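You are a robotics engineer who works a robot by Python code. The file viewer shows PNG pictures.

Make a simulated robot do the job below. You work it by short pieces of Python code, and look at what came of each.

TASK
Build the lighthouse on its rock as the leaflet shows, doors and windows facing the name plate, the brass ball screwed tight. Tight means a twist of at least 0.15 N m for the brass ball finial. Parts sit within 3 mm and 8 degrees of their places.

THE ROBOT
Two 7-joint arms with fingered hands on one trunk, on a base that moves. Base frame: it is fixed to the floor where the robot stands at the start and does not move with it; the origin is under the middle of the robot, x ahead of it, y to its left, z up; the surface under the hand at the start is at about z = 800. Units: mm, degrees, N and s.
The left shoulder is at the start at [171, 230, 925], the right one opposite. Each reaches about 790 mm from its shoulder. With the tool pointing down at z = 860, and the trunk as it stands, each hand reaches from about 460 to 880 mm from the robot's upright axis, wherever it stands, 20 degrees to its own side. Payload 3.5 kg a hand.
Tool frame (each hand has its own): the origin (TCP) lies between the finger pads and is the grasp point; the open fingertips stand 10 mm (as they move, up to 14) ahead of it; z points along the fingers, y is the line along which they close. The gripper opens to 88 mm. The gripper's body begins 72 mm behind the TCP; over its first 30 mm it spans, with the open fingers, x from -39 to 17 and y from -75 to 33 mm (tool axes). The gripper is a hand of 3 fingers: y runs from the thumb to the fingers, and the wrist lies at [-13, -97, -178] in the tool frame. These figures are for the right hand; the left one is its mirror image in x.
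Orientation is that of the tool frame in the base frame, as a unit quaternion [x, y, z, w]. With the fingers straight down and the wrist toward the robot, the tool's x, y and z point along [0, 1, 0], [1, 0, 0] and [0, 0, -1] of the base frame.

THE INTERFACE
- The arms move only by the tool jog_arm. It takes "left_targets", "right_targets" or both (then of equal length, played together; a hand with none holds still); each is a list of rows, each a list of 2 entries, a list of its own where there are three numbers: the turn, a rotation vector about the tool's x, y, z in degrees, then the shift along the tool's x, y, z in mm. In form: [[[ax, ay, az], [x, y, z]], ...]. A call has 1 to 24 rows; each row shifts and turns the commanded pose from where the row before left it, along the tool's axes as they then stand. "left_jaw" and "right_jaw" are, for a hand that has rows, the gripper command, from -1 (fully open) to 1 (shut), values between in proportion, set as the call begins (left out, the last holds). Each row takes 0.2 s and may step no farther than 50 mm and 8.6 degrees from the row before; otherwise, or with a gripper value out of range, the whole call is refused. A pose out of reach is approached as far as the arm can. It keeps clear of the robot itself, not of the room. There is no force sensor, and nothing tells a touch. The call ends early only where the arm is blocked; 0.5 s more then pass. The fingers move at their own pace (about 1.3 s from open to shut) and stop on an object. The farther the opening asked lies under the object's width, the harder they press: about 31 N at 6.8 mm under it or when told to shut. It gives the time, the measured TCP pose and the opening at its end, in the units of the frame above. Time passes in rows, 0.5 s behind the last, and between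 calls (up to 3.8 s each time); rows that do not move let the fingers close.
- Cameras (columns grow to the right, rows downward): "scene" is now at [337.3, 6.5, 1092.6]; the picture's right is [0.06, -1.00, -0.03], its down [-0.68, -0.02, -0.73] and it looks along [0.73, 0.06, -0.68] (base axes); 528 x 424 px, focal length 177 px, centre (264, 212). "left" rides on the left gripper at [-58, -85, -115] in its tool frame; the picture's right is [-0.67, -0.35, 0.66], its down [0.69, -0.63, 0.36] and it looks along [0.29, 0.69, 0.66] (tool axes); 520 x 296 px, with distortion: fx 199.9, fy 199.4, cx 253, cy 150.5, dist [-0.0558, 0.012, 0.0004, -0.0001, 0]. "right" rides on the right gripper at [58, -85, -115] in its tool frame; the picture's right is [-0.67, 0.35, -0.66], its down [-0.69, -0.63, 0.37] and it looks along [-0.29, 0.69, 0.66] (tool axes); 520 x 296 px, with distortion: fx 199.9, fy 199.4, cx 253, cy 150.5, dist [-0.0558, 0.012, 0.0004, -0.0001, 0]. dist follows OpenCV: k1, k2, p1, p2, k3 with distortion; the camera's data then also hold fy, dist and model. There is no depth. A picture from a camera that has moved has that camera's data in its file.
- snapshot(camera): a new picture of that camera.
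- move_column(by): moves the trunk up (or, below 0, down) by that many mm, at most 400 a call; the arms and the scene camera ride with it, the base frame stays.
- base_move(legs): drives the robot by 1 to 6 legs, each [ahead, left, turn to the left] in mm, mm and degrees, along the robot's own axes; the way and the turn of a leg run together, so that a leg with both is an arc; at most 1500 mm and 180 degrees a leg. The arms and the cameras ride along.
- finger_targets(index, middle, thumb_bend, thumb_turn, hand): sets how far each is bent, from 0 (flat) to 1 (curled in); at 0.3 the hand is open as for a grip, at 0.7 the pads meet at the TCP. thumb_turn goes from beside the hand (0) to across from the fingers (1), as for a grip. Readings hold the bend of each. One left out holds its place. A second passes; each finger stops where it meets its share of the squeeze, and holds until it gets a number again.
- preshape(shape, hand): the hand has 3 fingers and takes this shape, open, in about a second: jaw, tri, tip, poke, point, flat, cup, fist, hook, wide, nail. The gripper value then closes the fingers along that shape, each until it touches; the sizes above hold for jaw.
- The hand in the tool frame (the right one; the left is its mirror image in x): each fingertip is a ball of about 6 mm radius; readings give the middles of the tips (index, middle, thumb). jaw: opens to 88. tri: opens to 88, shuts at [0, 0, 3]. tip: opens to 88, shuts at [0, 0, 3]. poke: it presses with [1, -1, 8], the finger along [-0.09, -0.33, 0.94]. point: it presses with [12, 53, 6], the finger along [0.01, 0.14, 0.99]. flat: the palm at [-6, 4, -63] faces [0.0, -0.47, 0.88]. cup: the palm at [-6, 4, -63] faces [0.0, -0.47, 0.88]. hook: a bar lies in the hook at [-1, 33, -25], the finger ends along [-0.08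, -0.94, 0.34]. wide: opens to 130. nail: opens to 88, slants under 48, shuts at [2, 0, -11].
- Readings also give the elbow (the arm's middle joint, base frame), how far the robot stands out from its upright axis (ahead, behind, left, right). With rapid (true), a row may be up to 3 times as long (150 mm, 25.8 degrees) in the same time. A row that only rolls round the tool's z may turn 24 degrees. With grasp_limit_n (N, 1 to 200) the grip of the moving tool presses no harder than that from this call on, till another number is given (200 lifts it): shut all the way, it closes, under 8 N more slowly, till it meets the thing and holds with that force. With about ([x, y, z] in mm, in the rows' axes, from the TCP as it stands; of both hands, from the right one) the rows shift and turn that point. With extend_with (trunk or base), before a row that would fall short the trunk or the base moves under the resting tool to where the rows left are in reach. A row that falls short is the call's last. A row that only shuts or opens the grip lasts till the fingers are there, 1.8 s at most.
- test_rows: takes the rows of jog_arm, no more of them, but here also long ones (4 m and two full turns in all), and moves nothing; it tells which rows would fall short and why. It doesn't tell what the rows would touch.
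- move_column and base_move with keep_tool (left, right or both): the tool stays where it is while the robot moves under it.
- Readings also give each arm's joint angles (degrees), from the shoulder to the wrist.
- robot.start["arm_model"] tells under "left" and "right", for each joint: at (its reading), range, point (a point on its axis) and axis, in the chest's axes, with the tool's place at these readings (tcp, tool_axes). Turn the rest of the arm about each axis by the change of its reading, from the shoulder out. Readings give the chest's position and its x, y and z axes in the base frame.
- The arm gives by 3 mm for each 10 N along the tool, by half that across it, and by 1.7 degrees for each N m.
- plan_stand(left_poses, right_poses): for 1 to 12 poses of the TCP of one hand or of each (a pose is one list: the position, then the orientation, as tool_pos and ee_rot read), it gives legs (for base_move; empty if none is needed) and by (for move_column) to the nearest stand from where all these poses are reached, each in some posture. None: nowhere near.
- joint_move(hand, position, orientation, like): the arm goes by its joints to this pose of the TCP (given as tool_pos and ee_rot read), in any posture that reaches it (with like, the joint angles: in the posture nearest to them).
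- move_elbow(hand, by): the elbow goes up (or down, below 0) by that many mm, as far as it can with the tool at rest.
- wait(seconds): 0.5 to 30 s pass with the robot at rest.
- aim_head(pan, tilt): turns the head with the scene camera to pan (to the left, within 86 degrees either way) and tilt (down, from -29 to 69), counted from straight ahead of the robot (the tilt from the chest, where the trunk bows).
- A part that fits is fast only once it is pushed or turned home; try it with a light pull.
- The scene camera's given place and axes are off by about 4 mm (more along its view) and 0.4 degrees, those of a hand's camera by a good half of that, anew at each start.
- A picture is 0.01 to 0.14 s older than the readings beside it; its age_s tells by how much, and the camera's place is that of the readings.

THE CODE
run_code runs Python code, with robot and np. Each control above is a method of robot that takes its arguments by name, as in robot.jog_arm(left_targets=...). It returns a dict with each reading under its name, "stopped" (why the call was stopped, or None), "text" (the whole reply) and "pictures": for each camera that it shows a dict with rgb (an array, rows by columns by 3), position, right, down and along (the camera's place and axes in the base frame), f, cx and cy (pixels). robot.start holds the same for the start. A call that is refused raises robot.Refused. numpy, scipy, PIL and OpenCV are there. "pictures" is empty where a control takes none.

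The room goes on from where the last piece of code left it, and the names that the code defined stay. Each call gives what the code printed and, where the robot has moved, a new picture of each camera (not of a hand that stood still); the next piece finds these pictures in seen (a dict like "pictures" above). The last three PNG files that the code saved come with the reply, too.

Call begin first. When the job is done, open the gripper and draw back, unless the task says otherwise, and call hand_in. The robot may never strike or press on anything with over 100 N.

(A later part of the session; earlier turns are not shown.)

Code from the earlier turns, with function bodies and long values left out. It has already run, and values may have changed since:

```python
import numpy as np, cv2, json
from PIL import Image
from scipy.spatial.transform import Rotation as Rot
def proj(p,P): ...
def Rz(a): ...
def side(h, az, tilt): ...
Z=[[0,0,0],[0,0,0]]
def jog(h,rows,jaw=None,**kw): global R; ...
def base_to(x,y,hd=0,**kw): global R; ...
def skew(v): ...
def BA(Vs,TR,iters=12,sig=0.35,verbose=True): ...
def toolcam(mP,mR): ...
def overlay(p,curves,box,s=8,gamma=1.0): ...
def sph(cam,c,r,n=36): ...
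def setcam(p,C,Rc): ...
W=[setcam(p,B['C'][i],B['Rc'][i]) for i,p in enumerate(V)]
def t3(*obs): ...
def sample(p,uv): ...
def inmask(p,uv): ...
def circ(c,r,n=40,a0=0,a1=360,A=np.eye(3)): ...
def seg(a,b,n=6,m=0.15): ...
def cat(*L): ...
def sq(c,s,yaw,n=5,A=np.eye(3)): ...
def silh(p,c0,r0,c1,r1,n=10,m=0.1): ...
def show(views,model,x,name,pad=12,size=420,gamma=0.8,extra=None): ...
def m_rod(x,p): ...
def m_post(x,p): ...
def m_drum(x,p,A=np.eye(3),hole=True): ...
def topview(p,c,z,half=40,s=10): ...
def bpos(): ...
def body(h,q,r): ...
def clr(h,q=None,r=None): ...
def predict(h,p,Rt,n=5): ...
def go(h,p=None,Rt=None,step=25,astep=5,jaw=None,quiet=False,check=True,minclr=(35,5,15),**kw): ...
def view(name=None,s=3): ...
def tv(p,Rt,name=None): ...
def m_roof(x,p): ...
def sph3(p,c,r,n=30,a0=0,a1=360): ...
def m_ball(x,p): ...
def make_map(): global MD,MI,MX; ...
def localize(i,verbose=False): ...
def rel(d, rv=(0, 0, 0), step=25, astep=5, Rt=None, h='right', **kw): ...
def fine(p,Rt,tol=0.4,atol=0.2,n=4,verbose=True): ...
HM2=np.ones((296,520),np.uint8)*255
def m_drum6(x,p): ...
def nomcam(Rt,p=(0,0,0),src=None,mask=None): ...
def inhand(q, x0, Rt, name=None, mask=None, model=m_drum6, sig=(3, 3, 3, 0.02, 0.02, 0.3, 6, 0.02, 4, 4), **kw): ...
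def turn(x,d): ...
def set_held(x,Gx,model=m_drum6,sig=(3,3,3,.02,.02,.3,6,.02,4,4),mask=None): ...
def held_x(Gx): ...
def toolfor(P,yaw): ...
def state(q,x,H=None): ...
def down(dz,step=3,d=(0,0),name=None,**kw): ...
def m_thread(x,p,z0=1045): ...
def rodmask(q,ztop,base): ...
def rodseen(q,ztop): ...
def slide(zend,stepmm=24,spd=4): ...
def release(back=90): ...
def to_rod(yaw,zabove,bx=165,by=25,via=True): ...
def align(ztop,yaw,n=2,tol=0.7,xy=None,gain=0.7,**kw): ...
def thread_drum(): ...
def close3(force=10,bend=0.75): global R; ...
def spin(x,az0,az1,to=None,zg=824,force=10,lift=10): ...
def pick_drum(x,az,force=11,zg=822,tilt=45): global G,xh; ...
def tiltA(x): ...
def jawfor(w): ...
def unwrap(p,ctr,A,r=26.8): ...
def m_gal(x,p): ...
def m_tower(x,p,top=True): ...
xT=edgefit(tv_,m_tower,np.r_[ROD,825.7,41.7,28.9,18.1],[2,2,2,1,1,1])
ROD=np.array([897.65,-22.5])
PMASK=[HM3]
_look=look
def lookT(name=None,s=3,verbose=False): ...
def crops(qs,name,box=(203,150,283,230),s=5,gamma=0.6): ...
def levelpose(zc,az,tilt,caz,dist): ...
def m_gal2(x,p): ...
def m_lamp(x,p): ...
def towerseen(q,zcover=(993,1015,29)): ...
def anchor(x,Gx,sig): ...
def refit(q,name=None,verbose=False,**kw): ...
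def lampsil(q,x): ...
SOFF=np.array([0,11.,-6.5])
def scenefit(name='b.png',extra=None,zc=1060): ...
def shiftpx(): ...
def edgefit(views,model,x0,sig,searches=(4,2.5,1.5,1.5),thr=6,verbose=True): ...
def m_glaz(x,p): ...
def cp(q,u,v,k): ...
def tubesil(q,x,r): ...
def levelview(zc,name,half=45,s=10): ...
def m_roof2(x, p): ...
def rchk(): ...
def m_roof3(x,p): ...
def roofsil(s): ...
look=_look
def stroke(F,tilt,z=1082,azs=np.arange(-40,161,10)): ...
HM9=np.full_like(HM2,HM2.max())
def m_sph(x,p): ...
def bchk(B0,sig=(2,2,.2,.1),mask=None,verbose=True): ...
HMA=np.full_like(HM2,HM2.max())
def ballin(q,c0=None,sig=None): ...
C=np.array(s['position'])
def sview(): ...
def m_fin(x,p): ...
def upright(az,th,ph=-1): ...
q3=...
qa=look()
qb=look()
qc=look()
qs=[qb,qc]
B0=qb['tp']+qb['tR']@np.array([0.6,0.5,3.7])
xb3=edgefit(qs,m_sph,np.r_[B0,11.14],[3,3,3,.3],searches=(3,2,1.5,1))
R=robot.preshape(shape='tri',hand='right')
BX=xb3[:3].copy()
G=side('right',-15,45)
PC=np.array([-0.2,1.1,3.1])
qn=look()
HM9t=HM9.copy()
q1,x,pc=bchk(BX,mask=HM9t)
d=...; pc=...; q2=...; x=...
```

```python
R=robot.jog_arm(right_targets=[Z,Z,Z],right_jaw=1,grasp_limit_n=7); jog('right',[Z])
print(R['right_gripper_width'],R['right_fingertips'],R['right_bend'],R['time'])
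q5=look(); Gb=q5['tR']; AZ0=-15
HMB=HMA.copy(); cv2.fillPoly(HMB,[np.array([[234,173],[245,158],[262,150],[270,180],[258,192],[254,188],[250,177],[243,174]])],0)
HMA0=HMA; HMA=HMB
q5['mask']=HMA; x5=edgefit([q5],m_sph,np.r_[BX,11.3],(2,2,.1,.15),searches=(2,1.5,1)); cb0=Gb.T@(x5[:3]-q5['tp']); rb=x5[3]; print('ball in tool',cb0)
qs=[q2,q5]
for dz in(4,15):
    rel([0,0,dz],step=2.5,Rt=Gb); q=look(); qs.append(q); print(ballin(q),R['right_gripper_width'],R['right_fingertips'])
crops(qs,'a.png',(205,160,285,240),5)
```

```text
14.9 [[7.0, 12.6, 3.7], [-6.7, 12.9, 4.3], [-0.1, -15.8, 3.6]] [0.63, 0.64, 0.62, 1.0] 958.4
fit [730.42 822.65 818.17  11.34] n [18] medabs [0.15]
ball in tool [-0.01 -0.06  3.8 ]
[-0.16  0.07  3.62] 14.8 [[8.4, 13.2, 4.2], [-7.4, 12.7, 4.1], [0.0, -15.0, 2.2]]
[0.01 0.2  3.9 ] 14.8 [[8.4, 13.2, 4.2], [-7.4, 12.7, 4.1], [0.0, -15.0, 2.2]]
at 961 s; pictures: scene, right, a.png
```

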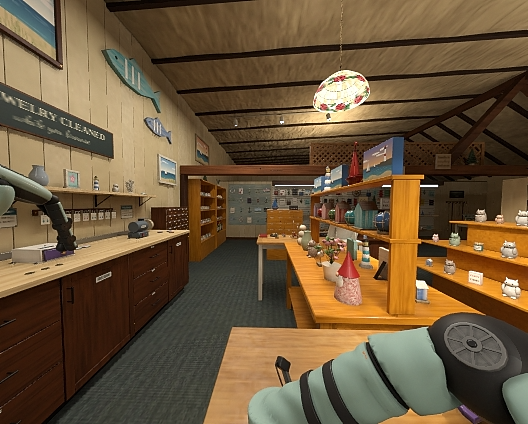

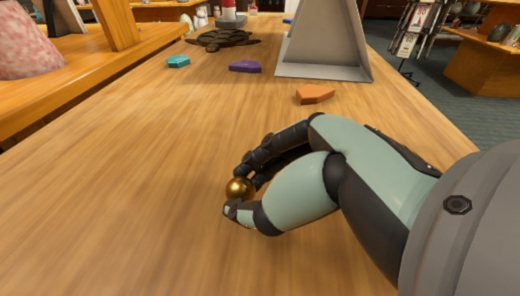

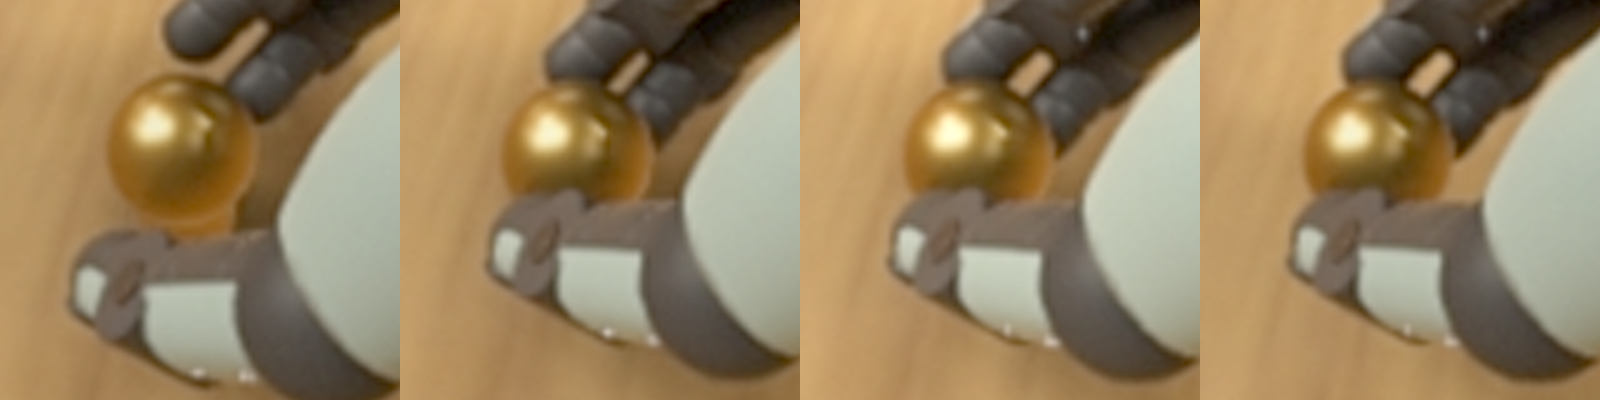

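```python
qs=[q]
rel([0,0,-12],step=3,Rt=Gb)
for k in range(3):
    R=robot.wait(seconds=4); q=look(); qs.append(q); print(ballin(q),R['right_gripper_width'],R['right_fingertips'],R['right_bend'])
crops(qs,'a.png',(205,160,285,240),5)
```

```text
[-0.35 -0.52  3.55] 15.6 [[8.0, 11.7, 2.9], [-7.6, 11.9, 3.0], [0.0, -16.2, 1.8]] [0.64, 0.64, 0.61, 1.0]
[ 0.02 -0.49  3.94] 14.3 [[8.0, 11.7, 2.9], [-7.1, 11.7, 3.5], [0.0, -15.5, 3.4]] [0.64, 0.64, 0.62, 1.0]
[-0.05 -0.55  3.86] 14.3 [[8.0, 11.7, 2.9], [-7.1, 11.7, 3.5], [0.0, -15.5, 3.4]] [0.64, 0.64, 0.62, 1.0]
at 974 s; pictures: scene, right, a.png
```

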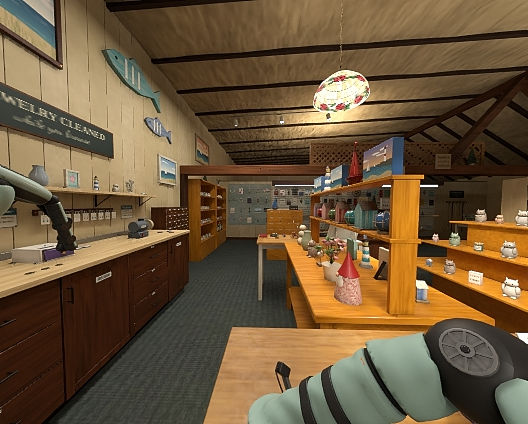

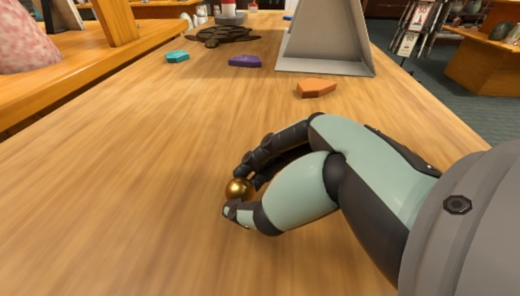

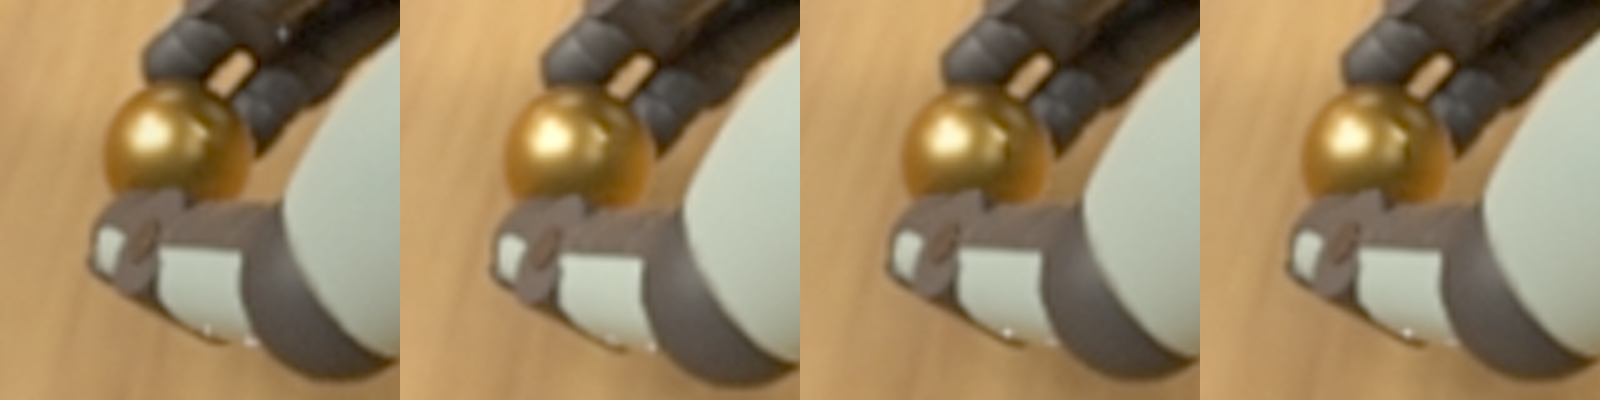

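```python
cb0=ballin(q)
go('right',[715,840,930],G,step=20,quiet=True)
go('right',[680,880,1200],side('right',20,45),step=30,astep=4,quiet=True)
SS=[]; TT=[]
for az,p in((28,[215,20,-25]),(110,[190,-10,-5]),(28,[215,20,-25])):
    go('right',C+p,side('right',az,45),step=15,astep=5,quiet=True); SS.append(sview()); TT.append(R['time'])
R=robot.wait(seconds=8); SS.append(sview()); TT.append(R['time'])
def m_fin(x,p):
    k=p['k']; n=p['tR']@Gb.T@Rz(AZ0)@Rot.from_rotvec([x[0],x[1],0],degrees=True).as_matrix()
    c=p['tp']+p['tR']@cb0+x[2+2*k]*np.array(p['right'])+x[3+2*k]*np.array(p['down']); ax=n[:,2]
    v=n.T@(p['position']-c); a=np.degrees(np.arctan2(v[1],v[0]))
    return cat(*[sph3(p,c,11.1,int((b-a_)/9),a_,b) for a_,b in p['arcs']],silh(p,c-18.5*ax,7.4,c-11*ax,7.4,6,0.15),circ(c-18.5*ax,7.4,10,a-50,a+50,A=n))
for k,s in enumerate(SS): s['k']=k; s['arcs']=[(-125,-10)] if k==1 else [(-130,-20),(100,130)]
xf0=np.r_[0,0,[-10,-3.3]*4]
for k in range(4):
    x=edgefit([SS[k]],m_fin,xf0,([.3,8] if k==1 else [8,.3])+[1.5]*8,searches=(2,1.5,1,0.8),verbose=False); print(k,TT[k],x[:2],x[2+2*k:4+2*k])
xf=edgefit(SS,m_fin,xf0,[8,8]+[1.5]*8,searches=(2,1.5,1,0.8))
show(SS,m_fin,xf,'a.png',size=420,pad=6,gamma=0.7); print(ballin(W[-1]),cb0)
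```

```text
0 981.4 [-5.78  0.01] [-9.82 -1.48]
1 985.2 [ 0.04 -2.62] [-11.42  -1.1 ]
2 989.1 [-5.63  0.03] [-10.38  -1.88]
3 997.1 [-7.22  0.01] [-10.35  -1.99]
fit [ -6.33  -0.37  -9.89  -1.5  -11.42  -1.45 -10.41  -1.9  -10.22  -2.02] n [35, 34, 32, 32] medabs [0.11, 0.1, 0.38, 0.38]
[-0.3  -1.38  3.73] [-0.05 -0.55  3.86]
at 997 s; pictures: scene, right, a.png
```

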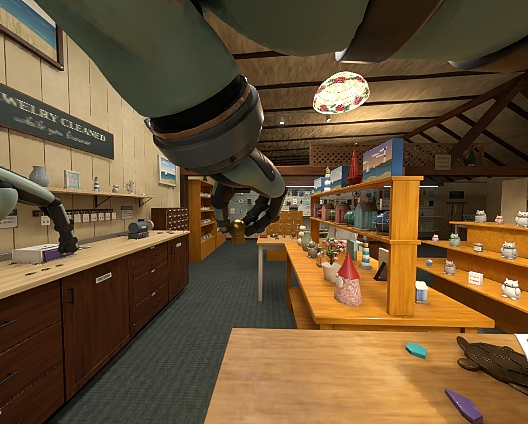

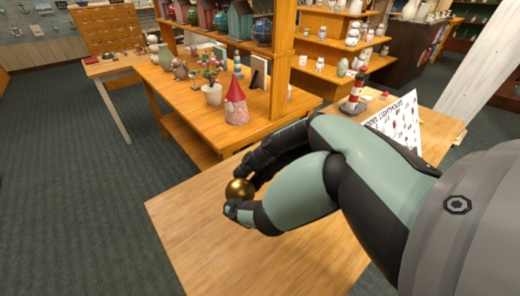

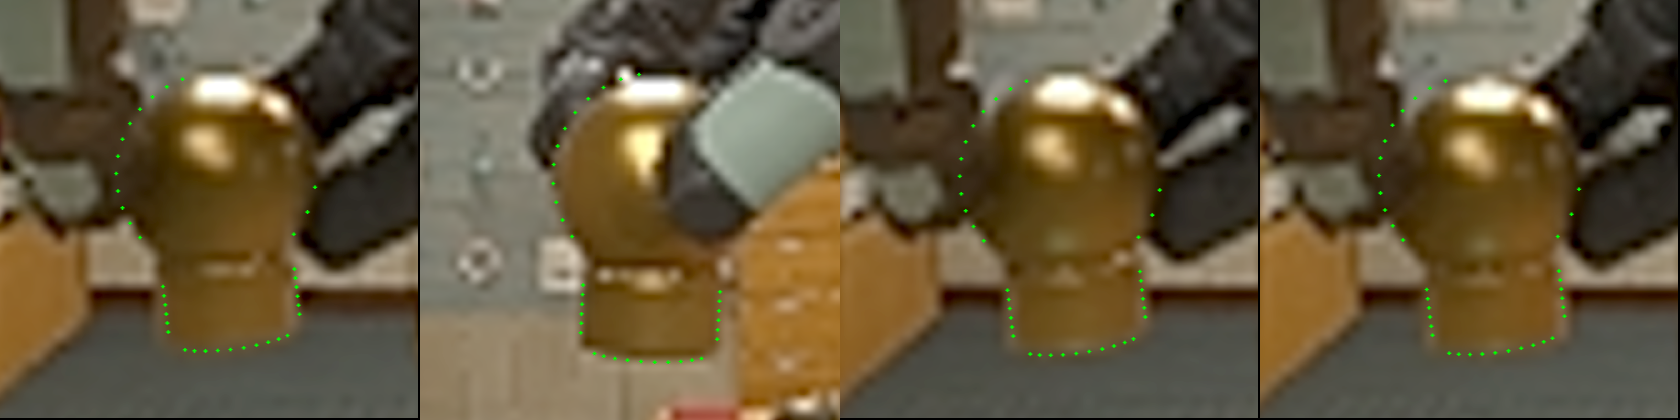

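```python
cl=[]
for dy in np.arange(0,-1000,-40):
    F={'chest position':np.array(R['chest position'])+[45 if dy<-850 else 0,dy,0],'chest axes':R['chest axes']}
    cl.append(clr('right',R['right_joint angles'],F))
print(np.min(cl,0),R['right_elbow'])
assert np.min(cl,0)[0]>50
Crel=C-bpos()
base_to(110,85)
base_to(159,70)
print(ballin(look()),R['time'])
```

```text
[238. 401. 193.] [362.1, 745.3, 1324.5]
base [115.6, 85.6, -0.2] stopped None dt 4.9
base [153.3, 71.3, -0.2] stopped None dt 1.5
[-0.36 -0.03  3.63] 1003.5
at 1004 s; pictures: scene, right, left
```

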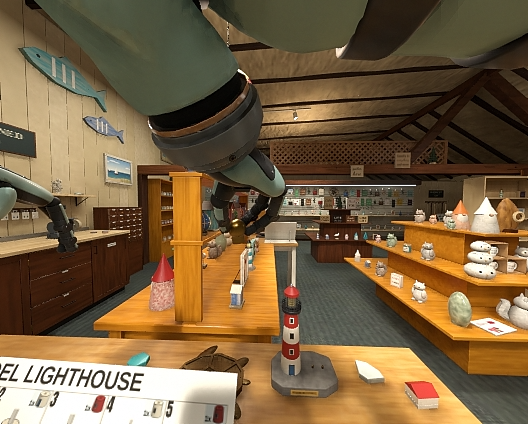

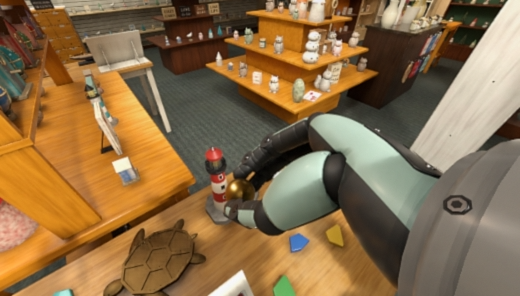

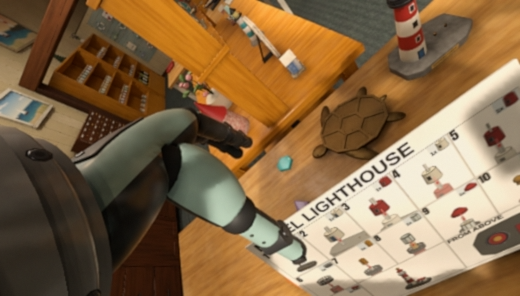

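```python
print(stroke(R,45,azs=np.arange(-20,111,5)))
C=Crel+bpos()
SS=[]; TT=[]
for az,p in((22,[215,-35,-45]),(105,[200,-40,-45])):
    go('right',C+p,side('right',az,45),step=15,astep=6,quiet=True); SS.append(sview()); TT.append(R['time'])
for k,s in enumerate(SS): s['k']=k; s['arcs']=[(-125,-30)] if k==1 else [(-130,-20),(105,130)]
xf0=np.r_[-6,-1,[-10.5,-2]*2]
xf=edgefit(SS,m_fin,xf0,[8,8]+[1.5]*4,searches=(2,1.5,1,0.8))
show(SS,m_fin,xf,'a.png',size=800,pad=6,gamma=0.7); print(ballin(W[-1]),ballin(W[-2]),cb0,TT)
```

```text
..5887777777788899999952...
fit [ -8.41   0.95 -10.9   -2.08 -11.52  -0.1 ] n [34, 32] medabs [0.23, 0.33]
[-0.03 -0.29  3.91] [-0.13 -1.45  3.91] [-0.05 -0.55  3.86] [1005.0, 1008.1]
at 1008 s; pictures: scene, right, a.png
```

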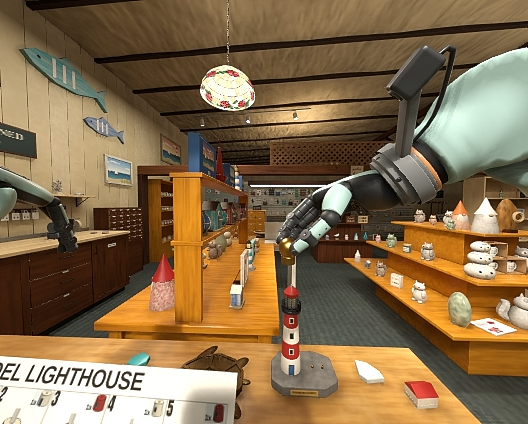

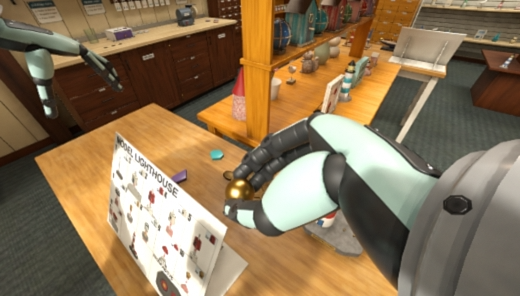

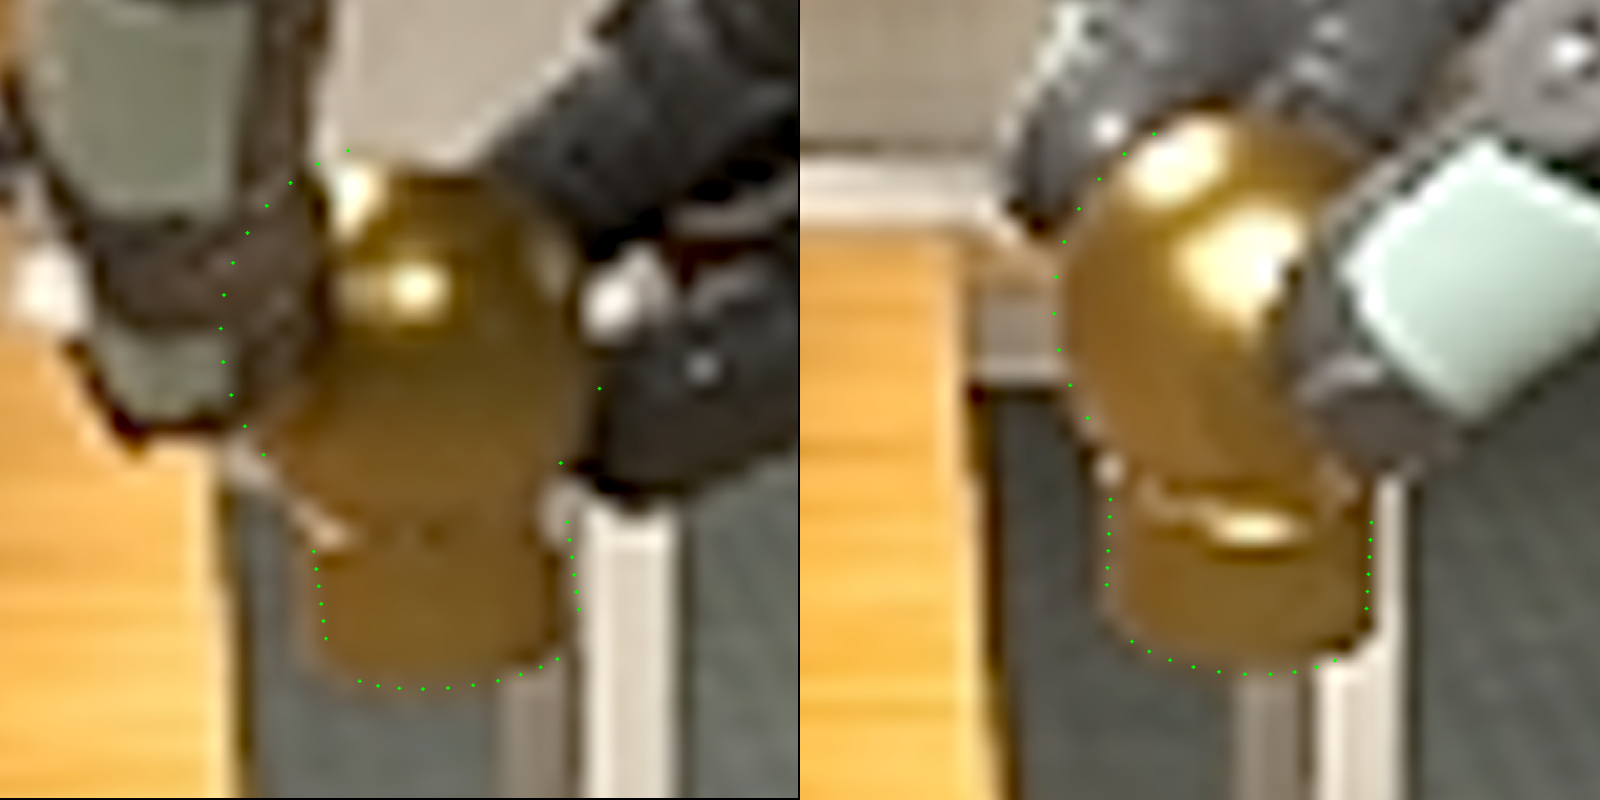

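```python
def chroma(s):
    t=dict(s); a=s['rgb'].astype(float); c=np.clip((a[...,0]-a[...,2])*2.0,0,255); t['rgb']=np.dstack([c,c,c]).astype(np.uint8)
    for k in ('img','f32','im'): t.pop(k,None)
    return t
SC=[chroma(s) for s in SS]
SC[0]['arcs']=[(-135,-115),(60,130)]
xfc=edgefit(SC,m_fin,np.r_[-5,-1,-11,-2,-11.3,-0.5],[8,8]+[1.5]*4,searches=(1.5,1,0.8))
show(SC,m_fin,xfc,'a.png',size=700,pad=6,gamma=1)
for s,t in zip(SS,SC): s['arcs']=t['arcs']
show(SS,m_fin,xfc,'b.png',size=700,pad=6,gamma=0.7)
```

```text
fit [ -5.08   0.77 -11.38  -2.04 -11.35  -0.55] n [29, 31] medabs [0.15, 0.31]
at 1008 s; pictures: a.png, b.png
```

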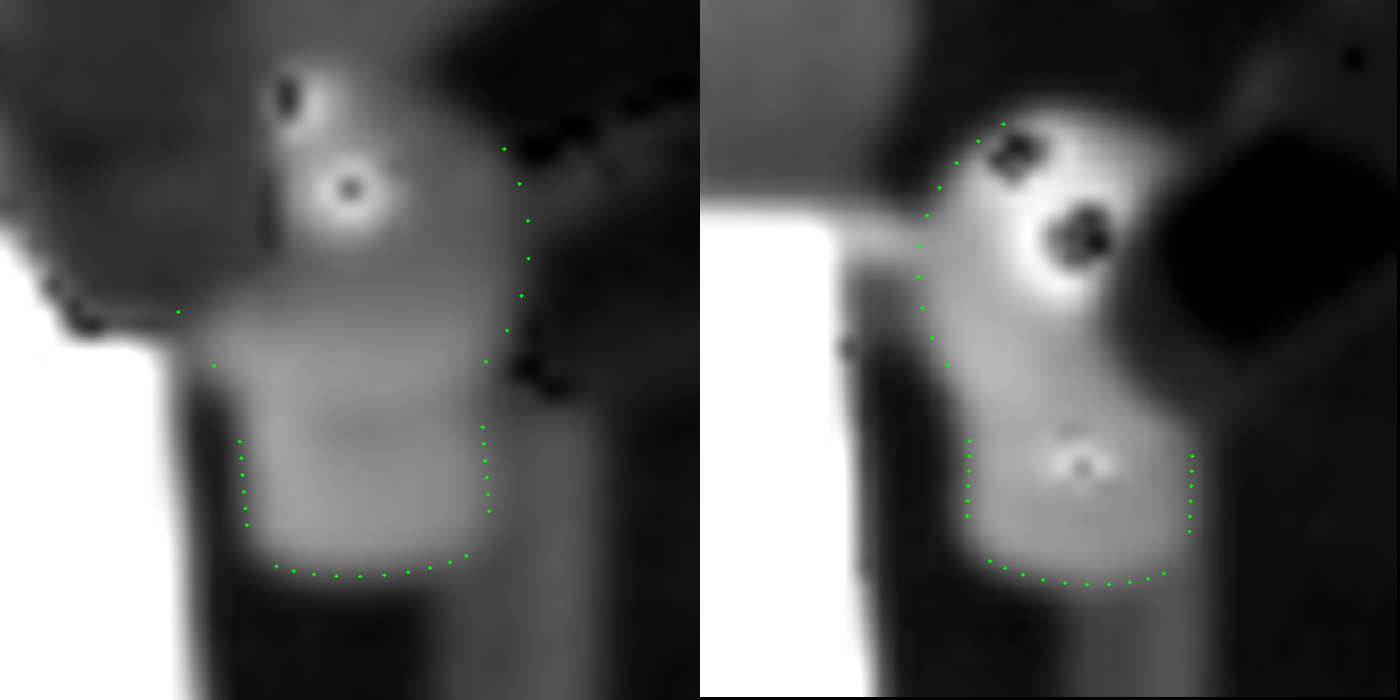

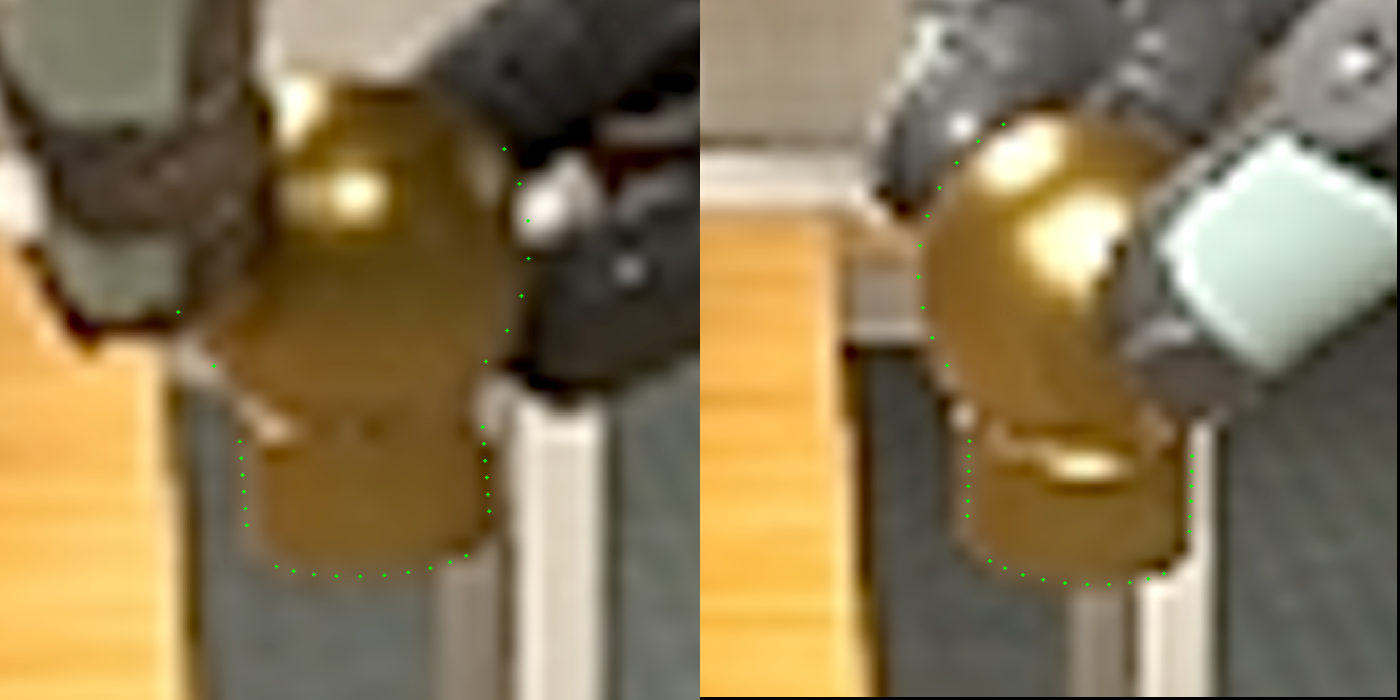

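```python
TH=(-5.5,0.3)
def upright(az): return Rz(az)@Rot.from_rotvec([TH[0],TH[1],0],degrees=True).as_matrix().T@Rz(-AZ0)@Gb
cb=np.array([-0.1,-0.5,3.8])
Rt=upright(72); p=np.r_[ROD,1069.7+18.5+8]-Rt@cb
go('right',p+[-60,-10,70],upright(80),step=25,quiet=True); go('right',p+[0,0,12],Rt,step=14,quiet=True); go('right',p,Rt,step=6)
R=robot.aim_head(pan=-10,tilt=8)
q=_look(verbose=True)
show([q],lambda x,p:m_tower(x,p,False),xT,'a.png',size=900,pad=50,extra=np.vstack([circ(np.r_[ROD,1046.2],20.8,30)[0],circ(np.r_[ROD,1014.5],28,30)[0],m_sph(np.r_[q['tp']+q['tR']@cb,11.2],q)[0]]))
print(q['tp']+q['tR']@cb-np.r_[ROD,0],ballin(q))
```

```text
right at [ 899.   -26.6 1098.2] err [ 1.43 -1.36 -0.68] [-0.2, -0.1, 0.2] w 12.3 clr [245.  84. 178.] J [115, 53, -65, 64, -111, 69, -124]
loc n 90 near 4 d [ 0.52 -0.23 -0.39] [-0.05  0.03 -0.05] sd [0.31 0.32 0.37]
[   1.53   -1.21 1095.03] [ 0.05 -2.35  4.03]
at 1015 s; pictures: scene, right, a.png
```

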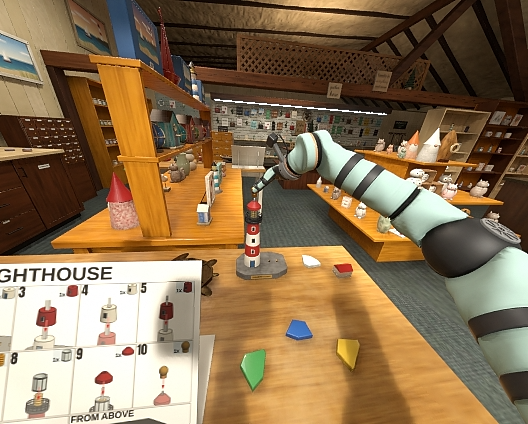

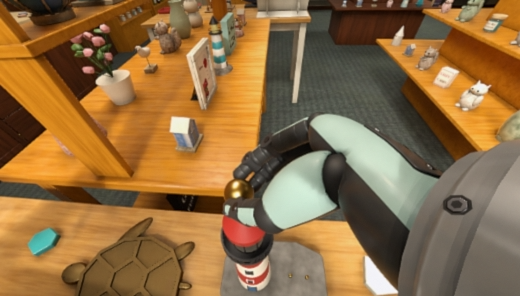

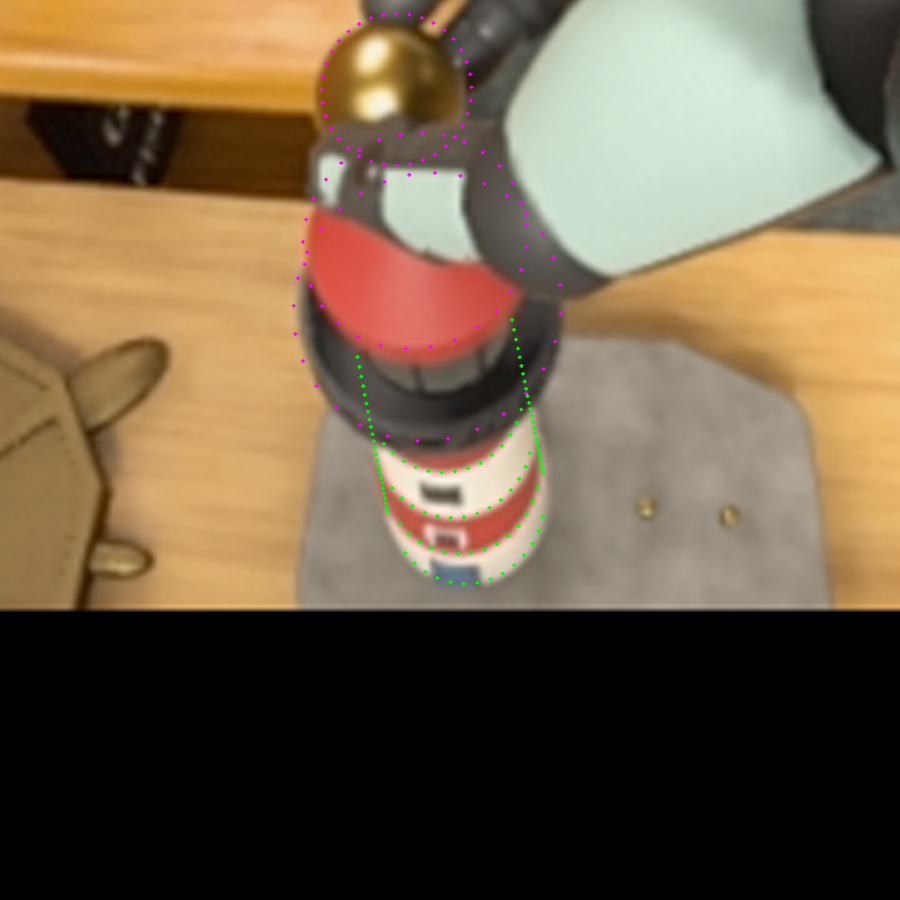

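```python
idx=[i for i in range(len(W)) if i>=len(W)-12]
qs=[W[i] for i in idx]
for q_ in qs: print(q_['tips'].tolist())
crops([qs[i] for i in(0,2,5,7,8,9,10,11)],'a.png',(215,160,275,220),7)
s=sview(); uv=proj(s,np.r_[ROD,1085]+SOFF)[0]
Image.fromarray(overlay(s,[],(round(uv[0])-18,round(uv[1])-18,round(uv[0])+18,round(uv[1])+22),20,0.6)).save('b.png')
```

```text
[[8.4, 13.2, 4.2], [-7.4, 12.7, 4.1], [0.0, -15.0, 2.2]]
[[8.0, 11.7, 2.9], [-7.6, 11.9, 3.0], [0.0, -16.2, 1.8]]
[[8.0, 11.7, 2.9], [-7.1, 11.7, 3.5], [0.0, -15.5, 3.4]]
[[8.0, 11.7, 2.9], [-7.1, 11.7, 3.5], [0.0, -15.5, 3.4]]
[[8.0, 11.7, 2.9], [-7.7, 13.1, 4.2], [0.4, -15.7, 2.7]]
[[8.0, 11.7, 2.9], [-6.0, 11.4, 4.3], [0.9, -14.7, 2.5]]
[[8.0, 11.7, 2.9], [-7.6, 12.6, 4.0], [0.0, -16.0, 2.5]]
[[7.4, 12.0, 3.3], [-7.6, 12.1, 3.6], [-0.1, -15.2, 2.4]]
[[7.4, 12.0, 3.3], [-7.7, 12.0, 4.1], [-0.8, -15.7, 2.8]]
[[7.4, 12.0, 3.3], [-7.7, 12.0, 4.1], [1.4, -15.0, 3.3]]
[[7.4, 12.0, 3.3], [-7.7, 12.0, 4.1], [-0.3, -14.7, 2.2]]
[[7.4, 12.0, 3.3], [-7.7, 12.0, 4.1], [-0.2, -15.1, 2.7]]
at 1015 s; pictures: a.png, b.png
```

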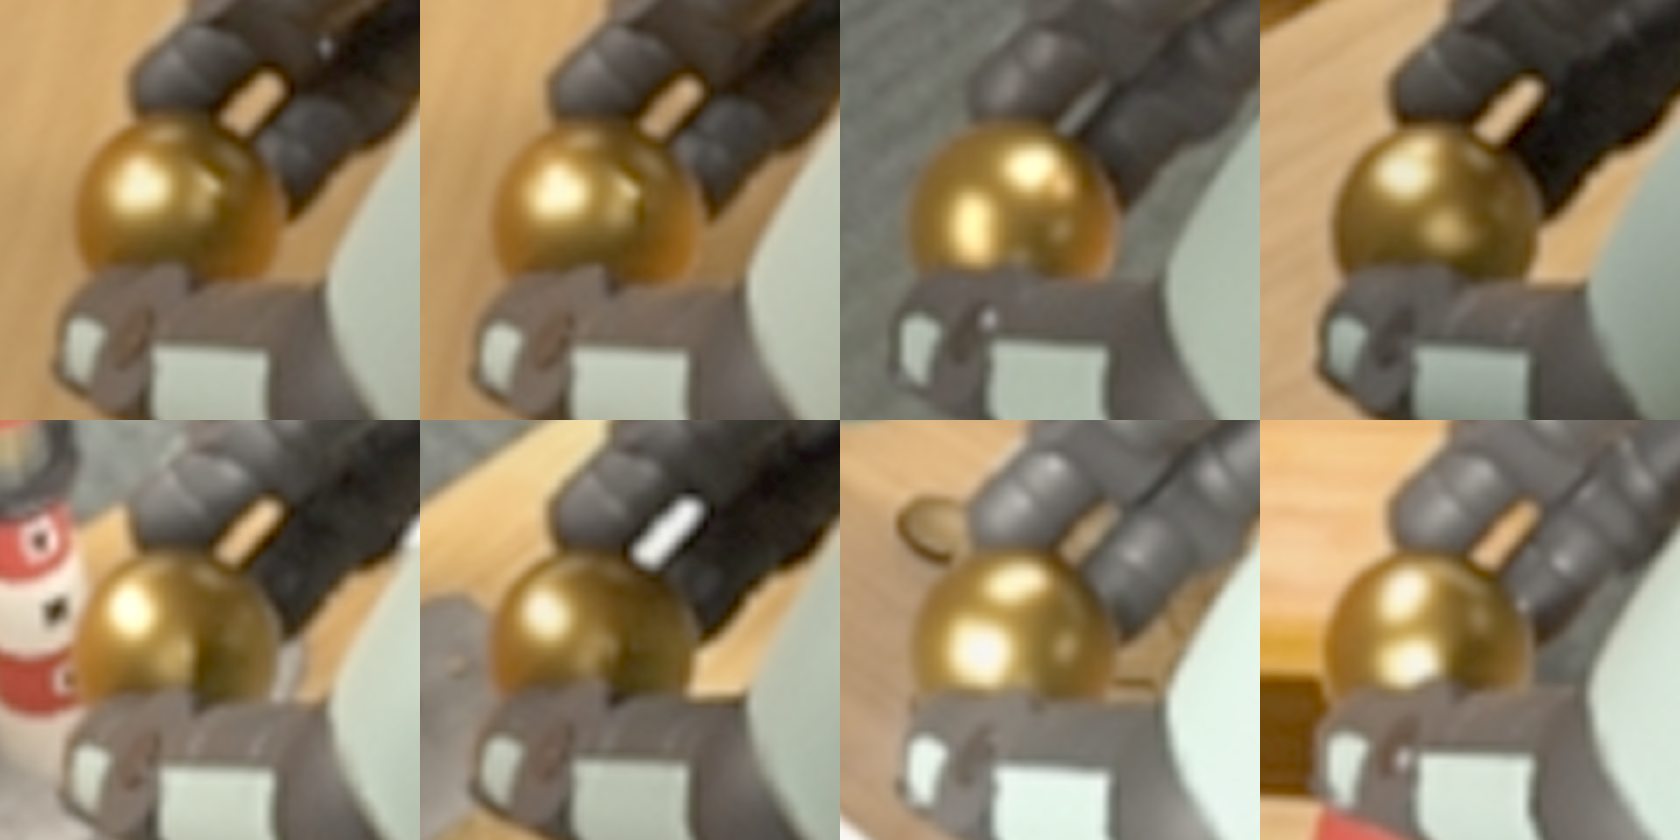

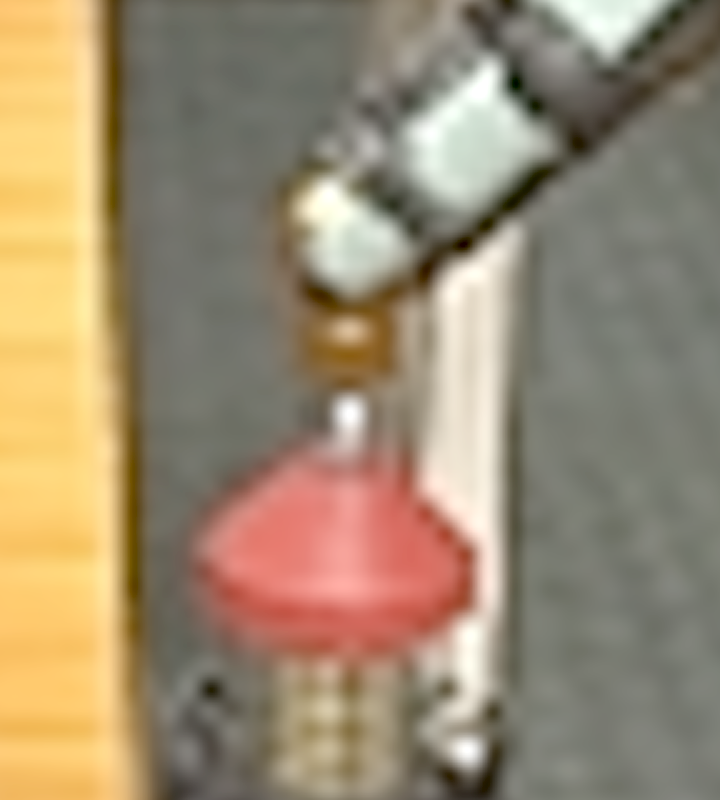

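```python
def ballfit(q,c0,sig=(2,0.25,2,.12),name=None):
    cam=nomcam(np.eye(3),src=q,mask=HMC)
    def mm(x,p):
        d=np.array(x[:3])-p['position']; L=np.linalg.norm(d); d/=L; u=-np.array(p['down']); u=u-d*(u@d); u/=np.linalg.norm(u); r=x[3]
        return circ(np.array(x[:3])-d*r*r/L,r*np.sqrt(1-r*r/L/L),44,-115,115,A=np.array([u,np.cross(d,u),d]).T)
    x=edgefit([cam],mm,np.r_[c0,11.2],sig,searches=(2,1.5,1),verbose=False)
    if name: show([cam],mm,x,name,size=600,pad=12)
    return x[:3]
HMC=np.full_like(HM2,HM2.max()); cv2.fillPoly(HMC,[np.array([[218,210],[224,199],[230,196],[242,196],[248,198],[262,198],[262,240],[218,240]])],0)
cb=ballfit(W[-1],[-1.1,-0.4,6.5],name='a.png'); print(cb)
for i in(-13,-11,-8,-6,-4,-3): print(i,ballfit(W[i],[0,-0.4,5]))
polyB=np.array([[219,210],[224,196],[222,180],[232,160],[247,150],[275,133],[312,109],[345,118],[400,148],[440,168],[520,133],[520,296],[398,296],[342,211],[302,229],[288,235],[276,238],[262,235],[253,229],[243,227],[233,221],[221,216]])
PM=np.full_like(HM2,HM2.max()); cv2.fillPoly(PM,[polyB],0)
def m_top(x,p):
    v=p['position']-np.r_[x[:2],0]; a=np.degrees(np.arctan2(v[1],v[0]))
    return cat(circ([x[0],x[1],x[2]-14.2],20.82,40,a-125,a+125),circ([x[0],x[1],x[2]-21.8],20.82,24,a-75,a+75))
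def roofoff(q,name=None):
    qq=dict(q); qq['mask']=PM; x=edgefit([qq],m_top,np.r_[ROD,1060.4],[2,2,.15],searches=(2,1.5,1),verbose=False)
    if name: show([qq],m_top,x,name,size=700,pad=14)
    return x[:2]-ROD
PMASK[0]=PM
q=W[-2]; o=roofoff(q,'b.png'); print('roof off',o,'tower off',towerseen(q),'ball-rod',q['tp']+q['tR']@cb-np.r_[ROD,0])
```

```text
[-1.06 -0.46  6.47]
-13 [ 0.32 -0.34  3.09]
-11 [-0.24 -0.43  4.01]
-8 [-0.44 -0.43  4.8 ]
-6 [-0.85 -0.45  4.85]
-4 [-0.83 -0.4   5.35]
-3 [-0.75 -0.37  5.19]
roof off [-0.11 -0.73] tower off [-0.35 -0.3 ] ball-rod [   1.7     0.02 1092.47]
at 1015 s; pictures: a.png, b.png
```

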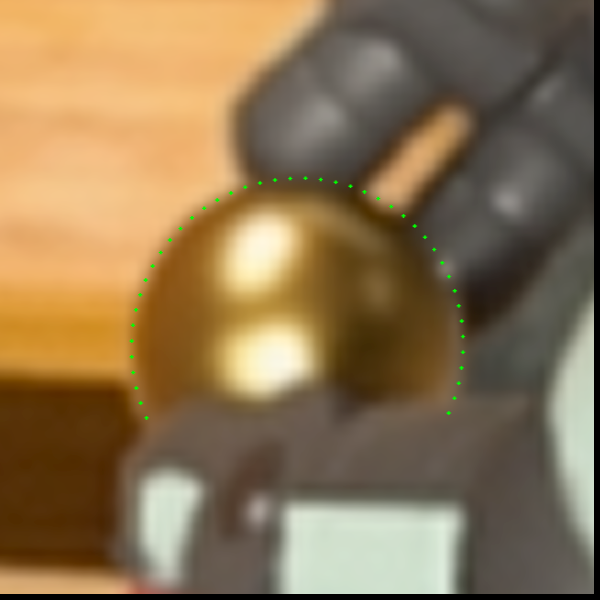

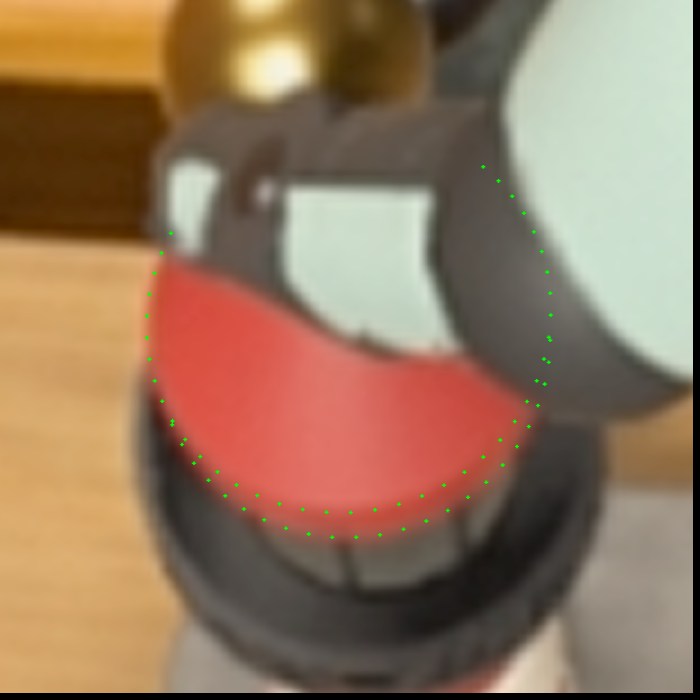

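```python
def fstate(fit=True):
    global cb
    q=_look(); o=0.5*(roofoff(q)+towerseen(q))
    if fit: cb=ballfit(q,[cb[0],-0.45,cb[2]])
    b=q['tp']+q['tR']@cb-np.r_[ROD+o,0]; tilt=Rot.from_matrix(q['tR']@upright(0).T).as_matrix()[:2,2]*57.3
    print('t %.1f ball-rod %s foot z %.1f cb %s off %s tcpz %.1f tilt %s w %.1f'%(R['time'],b[:2],b[2]-18.5,cb,o,q['tp'][2],tilt,R['right_gripper_width'])); return q,b
rel([-2.0,-0.45,-2.5],step=4,Rt=q['tR']); q,b=fstate(); qs=[q]
e=b[:2]-[-0.2,0]
if np.linalg.norm(e)>0.6:
    rel(np.r_[-0.7*e,0],step=4,Rt=q['tR']); q,b=fstate(); qs.append(q)
crops(qs,'a.png',(205,160,285,260),6)
```

```text
t 1015.8 ball-rod [-0.77 -0.22] foot z 1071.5 cb [-0.98 -0.51  6.29] off [-0.29 -0.68] tcpz 1095.1 tilt [-0.06  0.26] w 11.8
t 1016.3 ball-rod [-0.22  0.8 ] foot z 1071.4 cb [-1.08 -0.52  6.49] off [ 0.1  -0.34] tcpz 1095.2 tilt [-0.02  0.27] w 11.8
at 1016 s; pictures: scene, a.png
```

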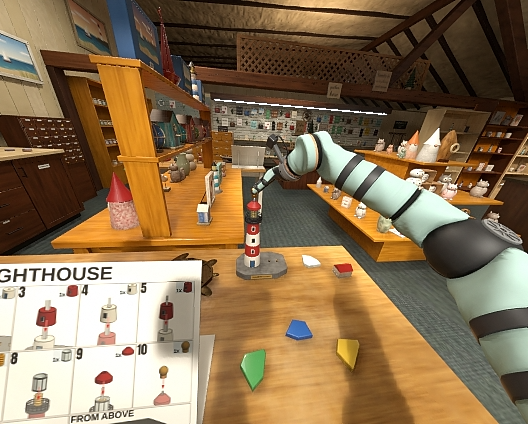

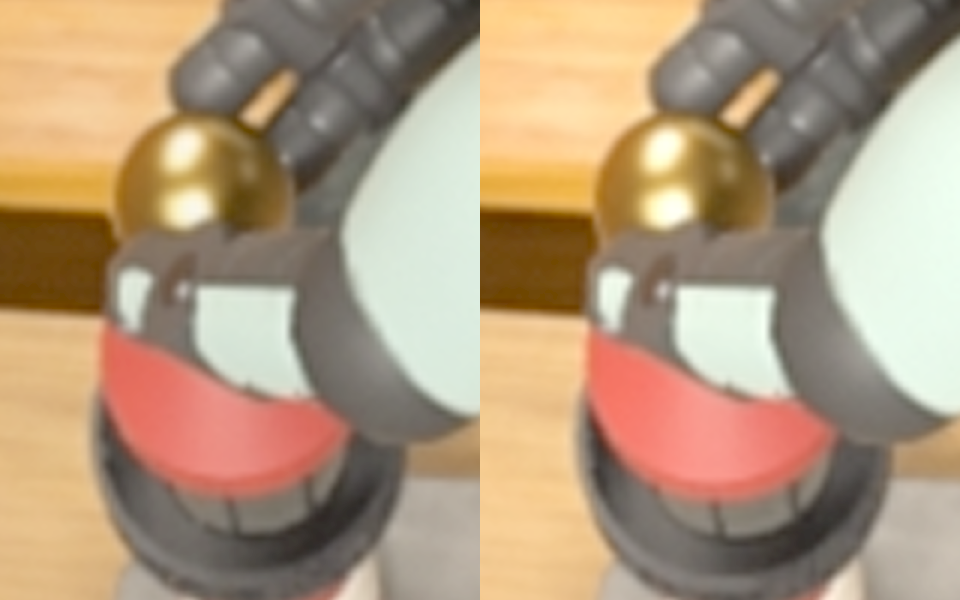

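```python
c0=cb.copy(); qs=[q]
for k in range(5):
    e=b[:2]-[-0.2,0]
    rel(np.r_[np.clip(-0.6*e,-.5,.5),-1.5],step=4,Rt=q['tR']); q,b=fstate(); qs.append(q)
    upv=(q['tR']@(cb-c0))[2]; print('   up in hand %.2f'%upv)
    if upv>0.5: break
crops(qs,'a.png',(205,160,285,260),5)
s=sview(); uv=proj(s,np.r_[ROD,1078]+SOFF)[0]
Image.fromarray(overlay(s,[],(round(uv[0])-18,round(uv[1])-18,round(uv[0])+18,round(uv[1])+22),20,0.6)).save('b.png')
```

```text
t 1016.9 ball-rod [-0.21  0.42] foot z 1071.2 cb [-0.91 -0.5   6.27] off [ 0.05 -0.75] tcpz 1094.7 tilt [-0.02  0.26] w 11.8
   up in hand 0.27
t 1017.3 ball-rod [-0.47  0.52] foot z 1069.0 cb [-1.03 -0.52  6.46] off [-0.31 -0.84] tcpz 1092.7 tilt [-0.05  0.27] w 11.8
   up in hand 0.06
t 1017.8 ball-rod [-0.14 -0.1 ] foot z 1067.5 cb [-1.39 -0.51  6.29] off [-0.24 -1.04] tcpz 1091.3 tilt [-0.01  0.24] w 13.0
   up in hand -0.08
t 1018.5 ball-rod [-0.05 -0.29] foot z 1066.0 cb [-1.21 -0.46  5.99] off [-0.17 -0.56] tcpz 1089.6 tilt [-0.    0.27] w 13.1
   up in hand 0.25
t 1019.1 ball-rod [-0.09 -0.59] foot z 1064.7 cb [-1.2  -0.5   5.83] off [-0.2  -0.94] tcpz 1088.1 tilt [-0.02  0.26] w 14.2
   up in hand 0.38
at 1019 s; pictures: scene, right, a.png, b.png
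```

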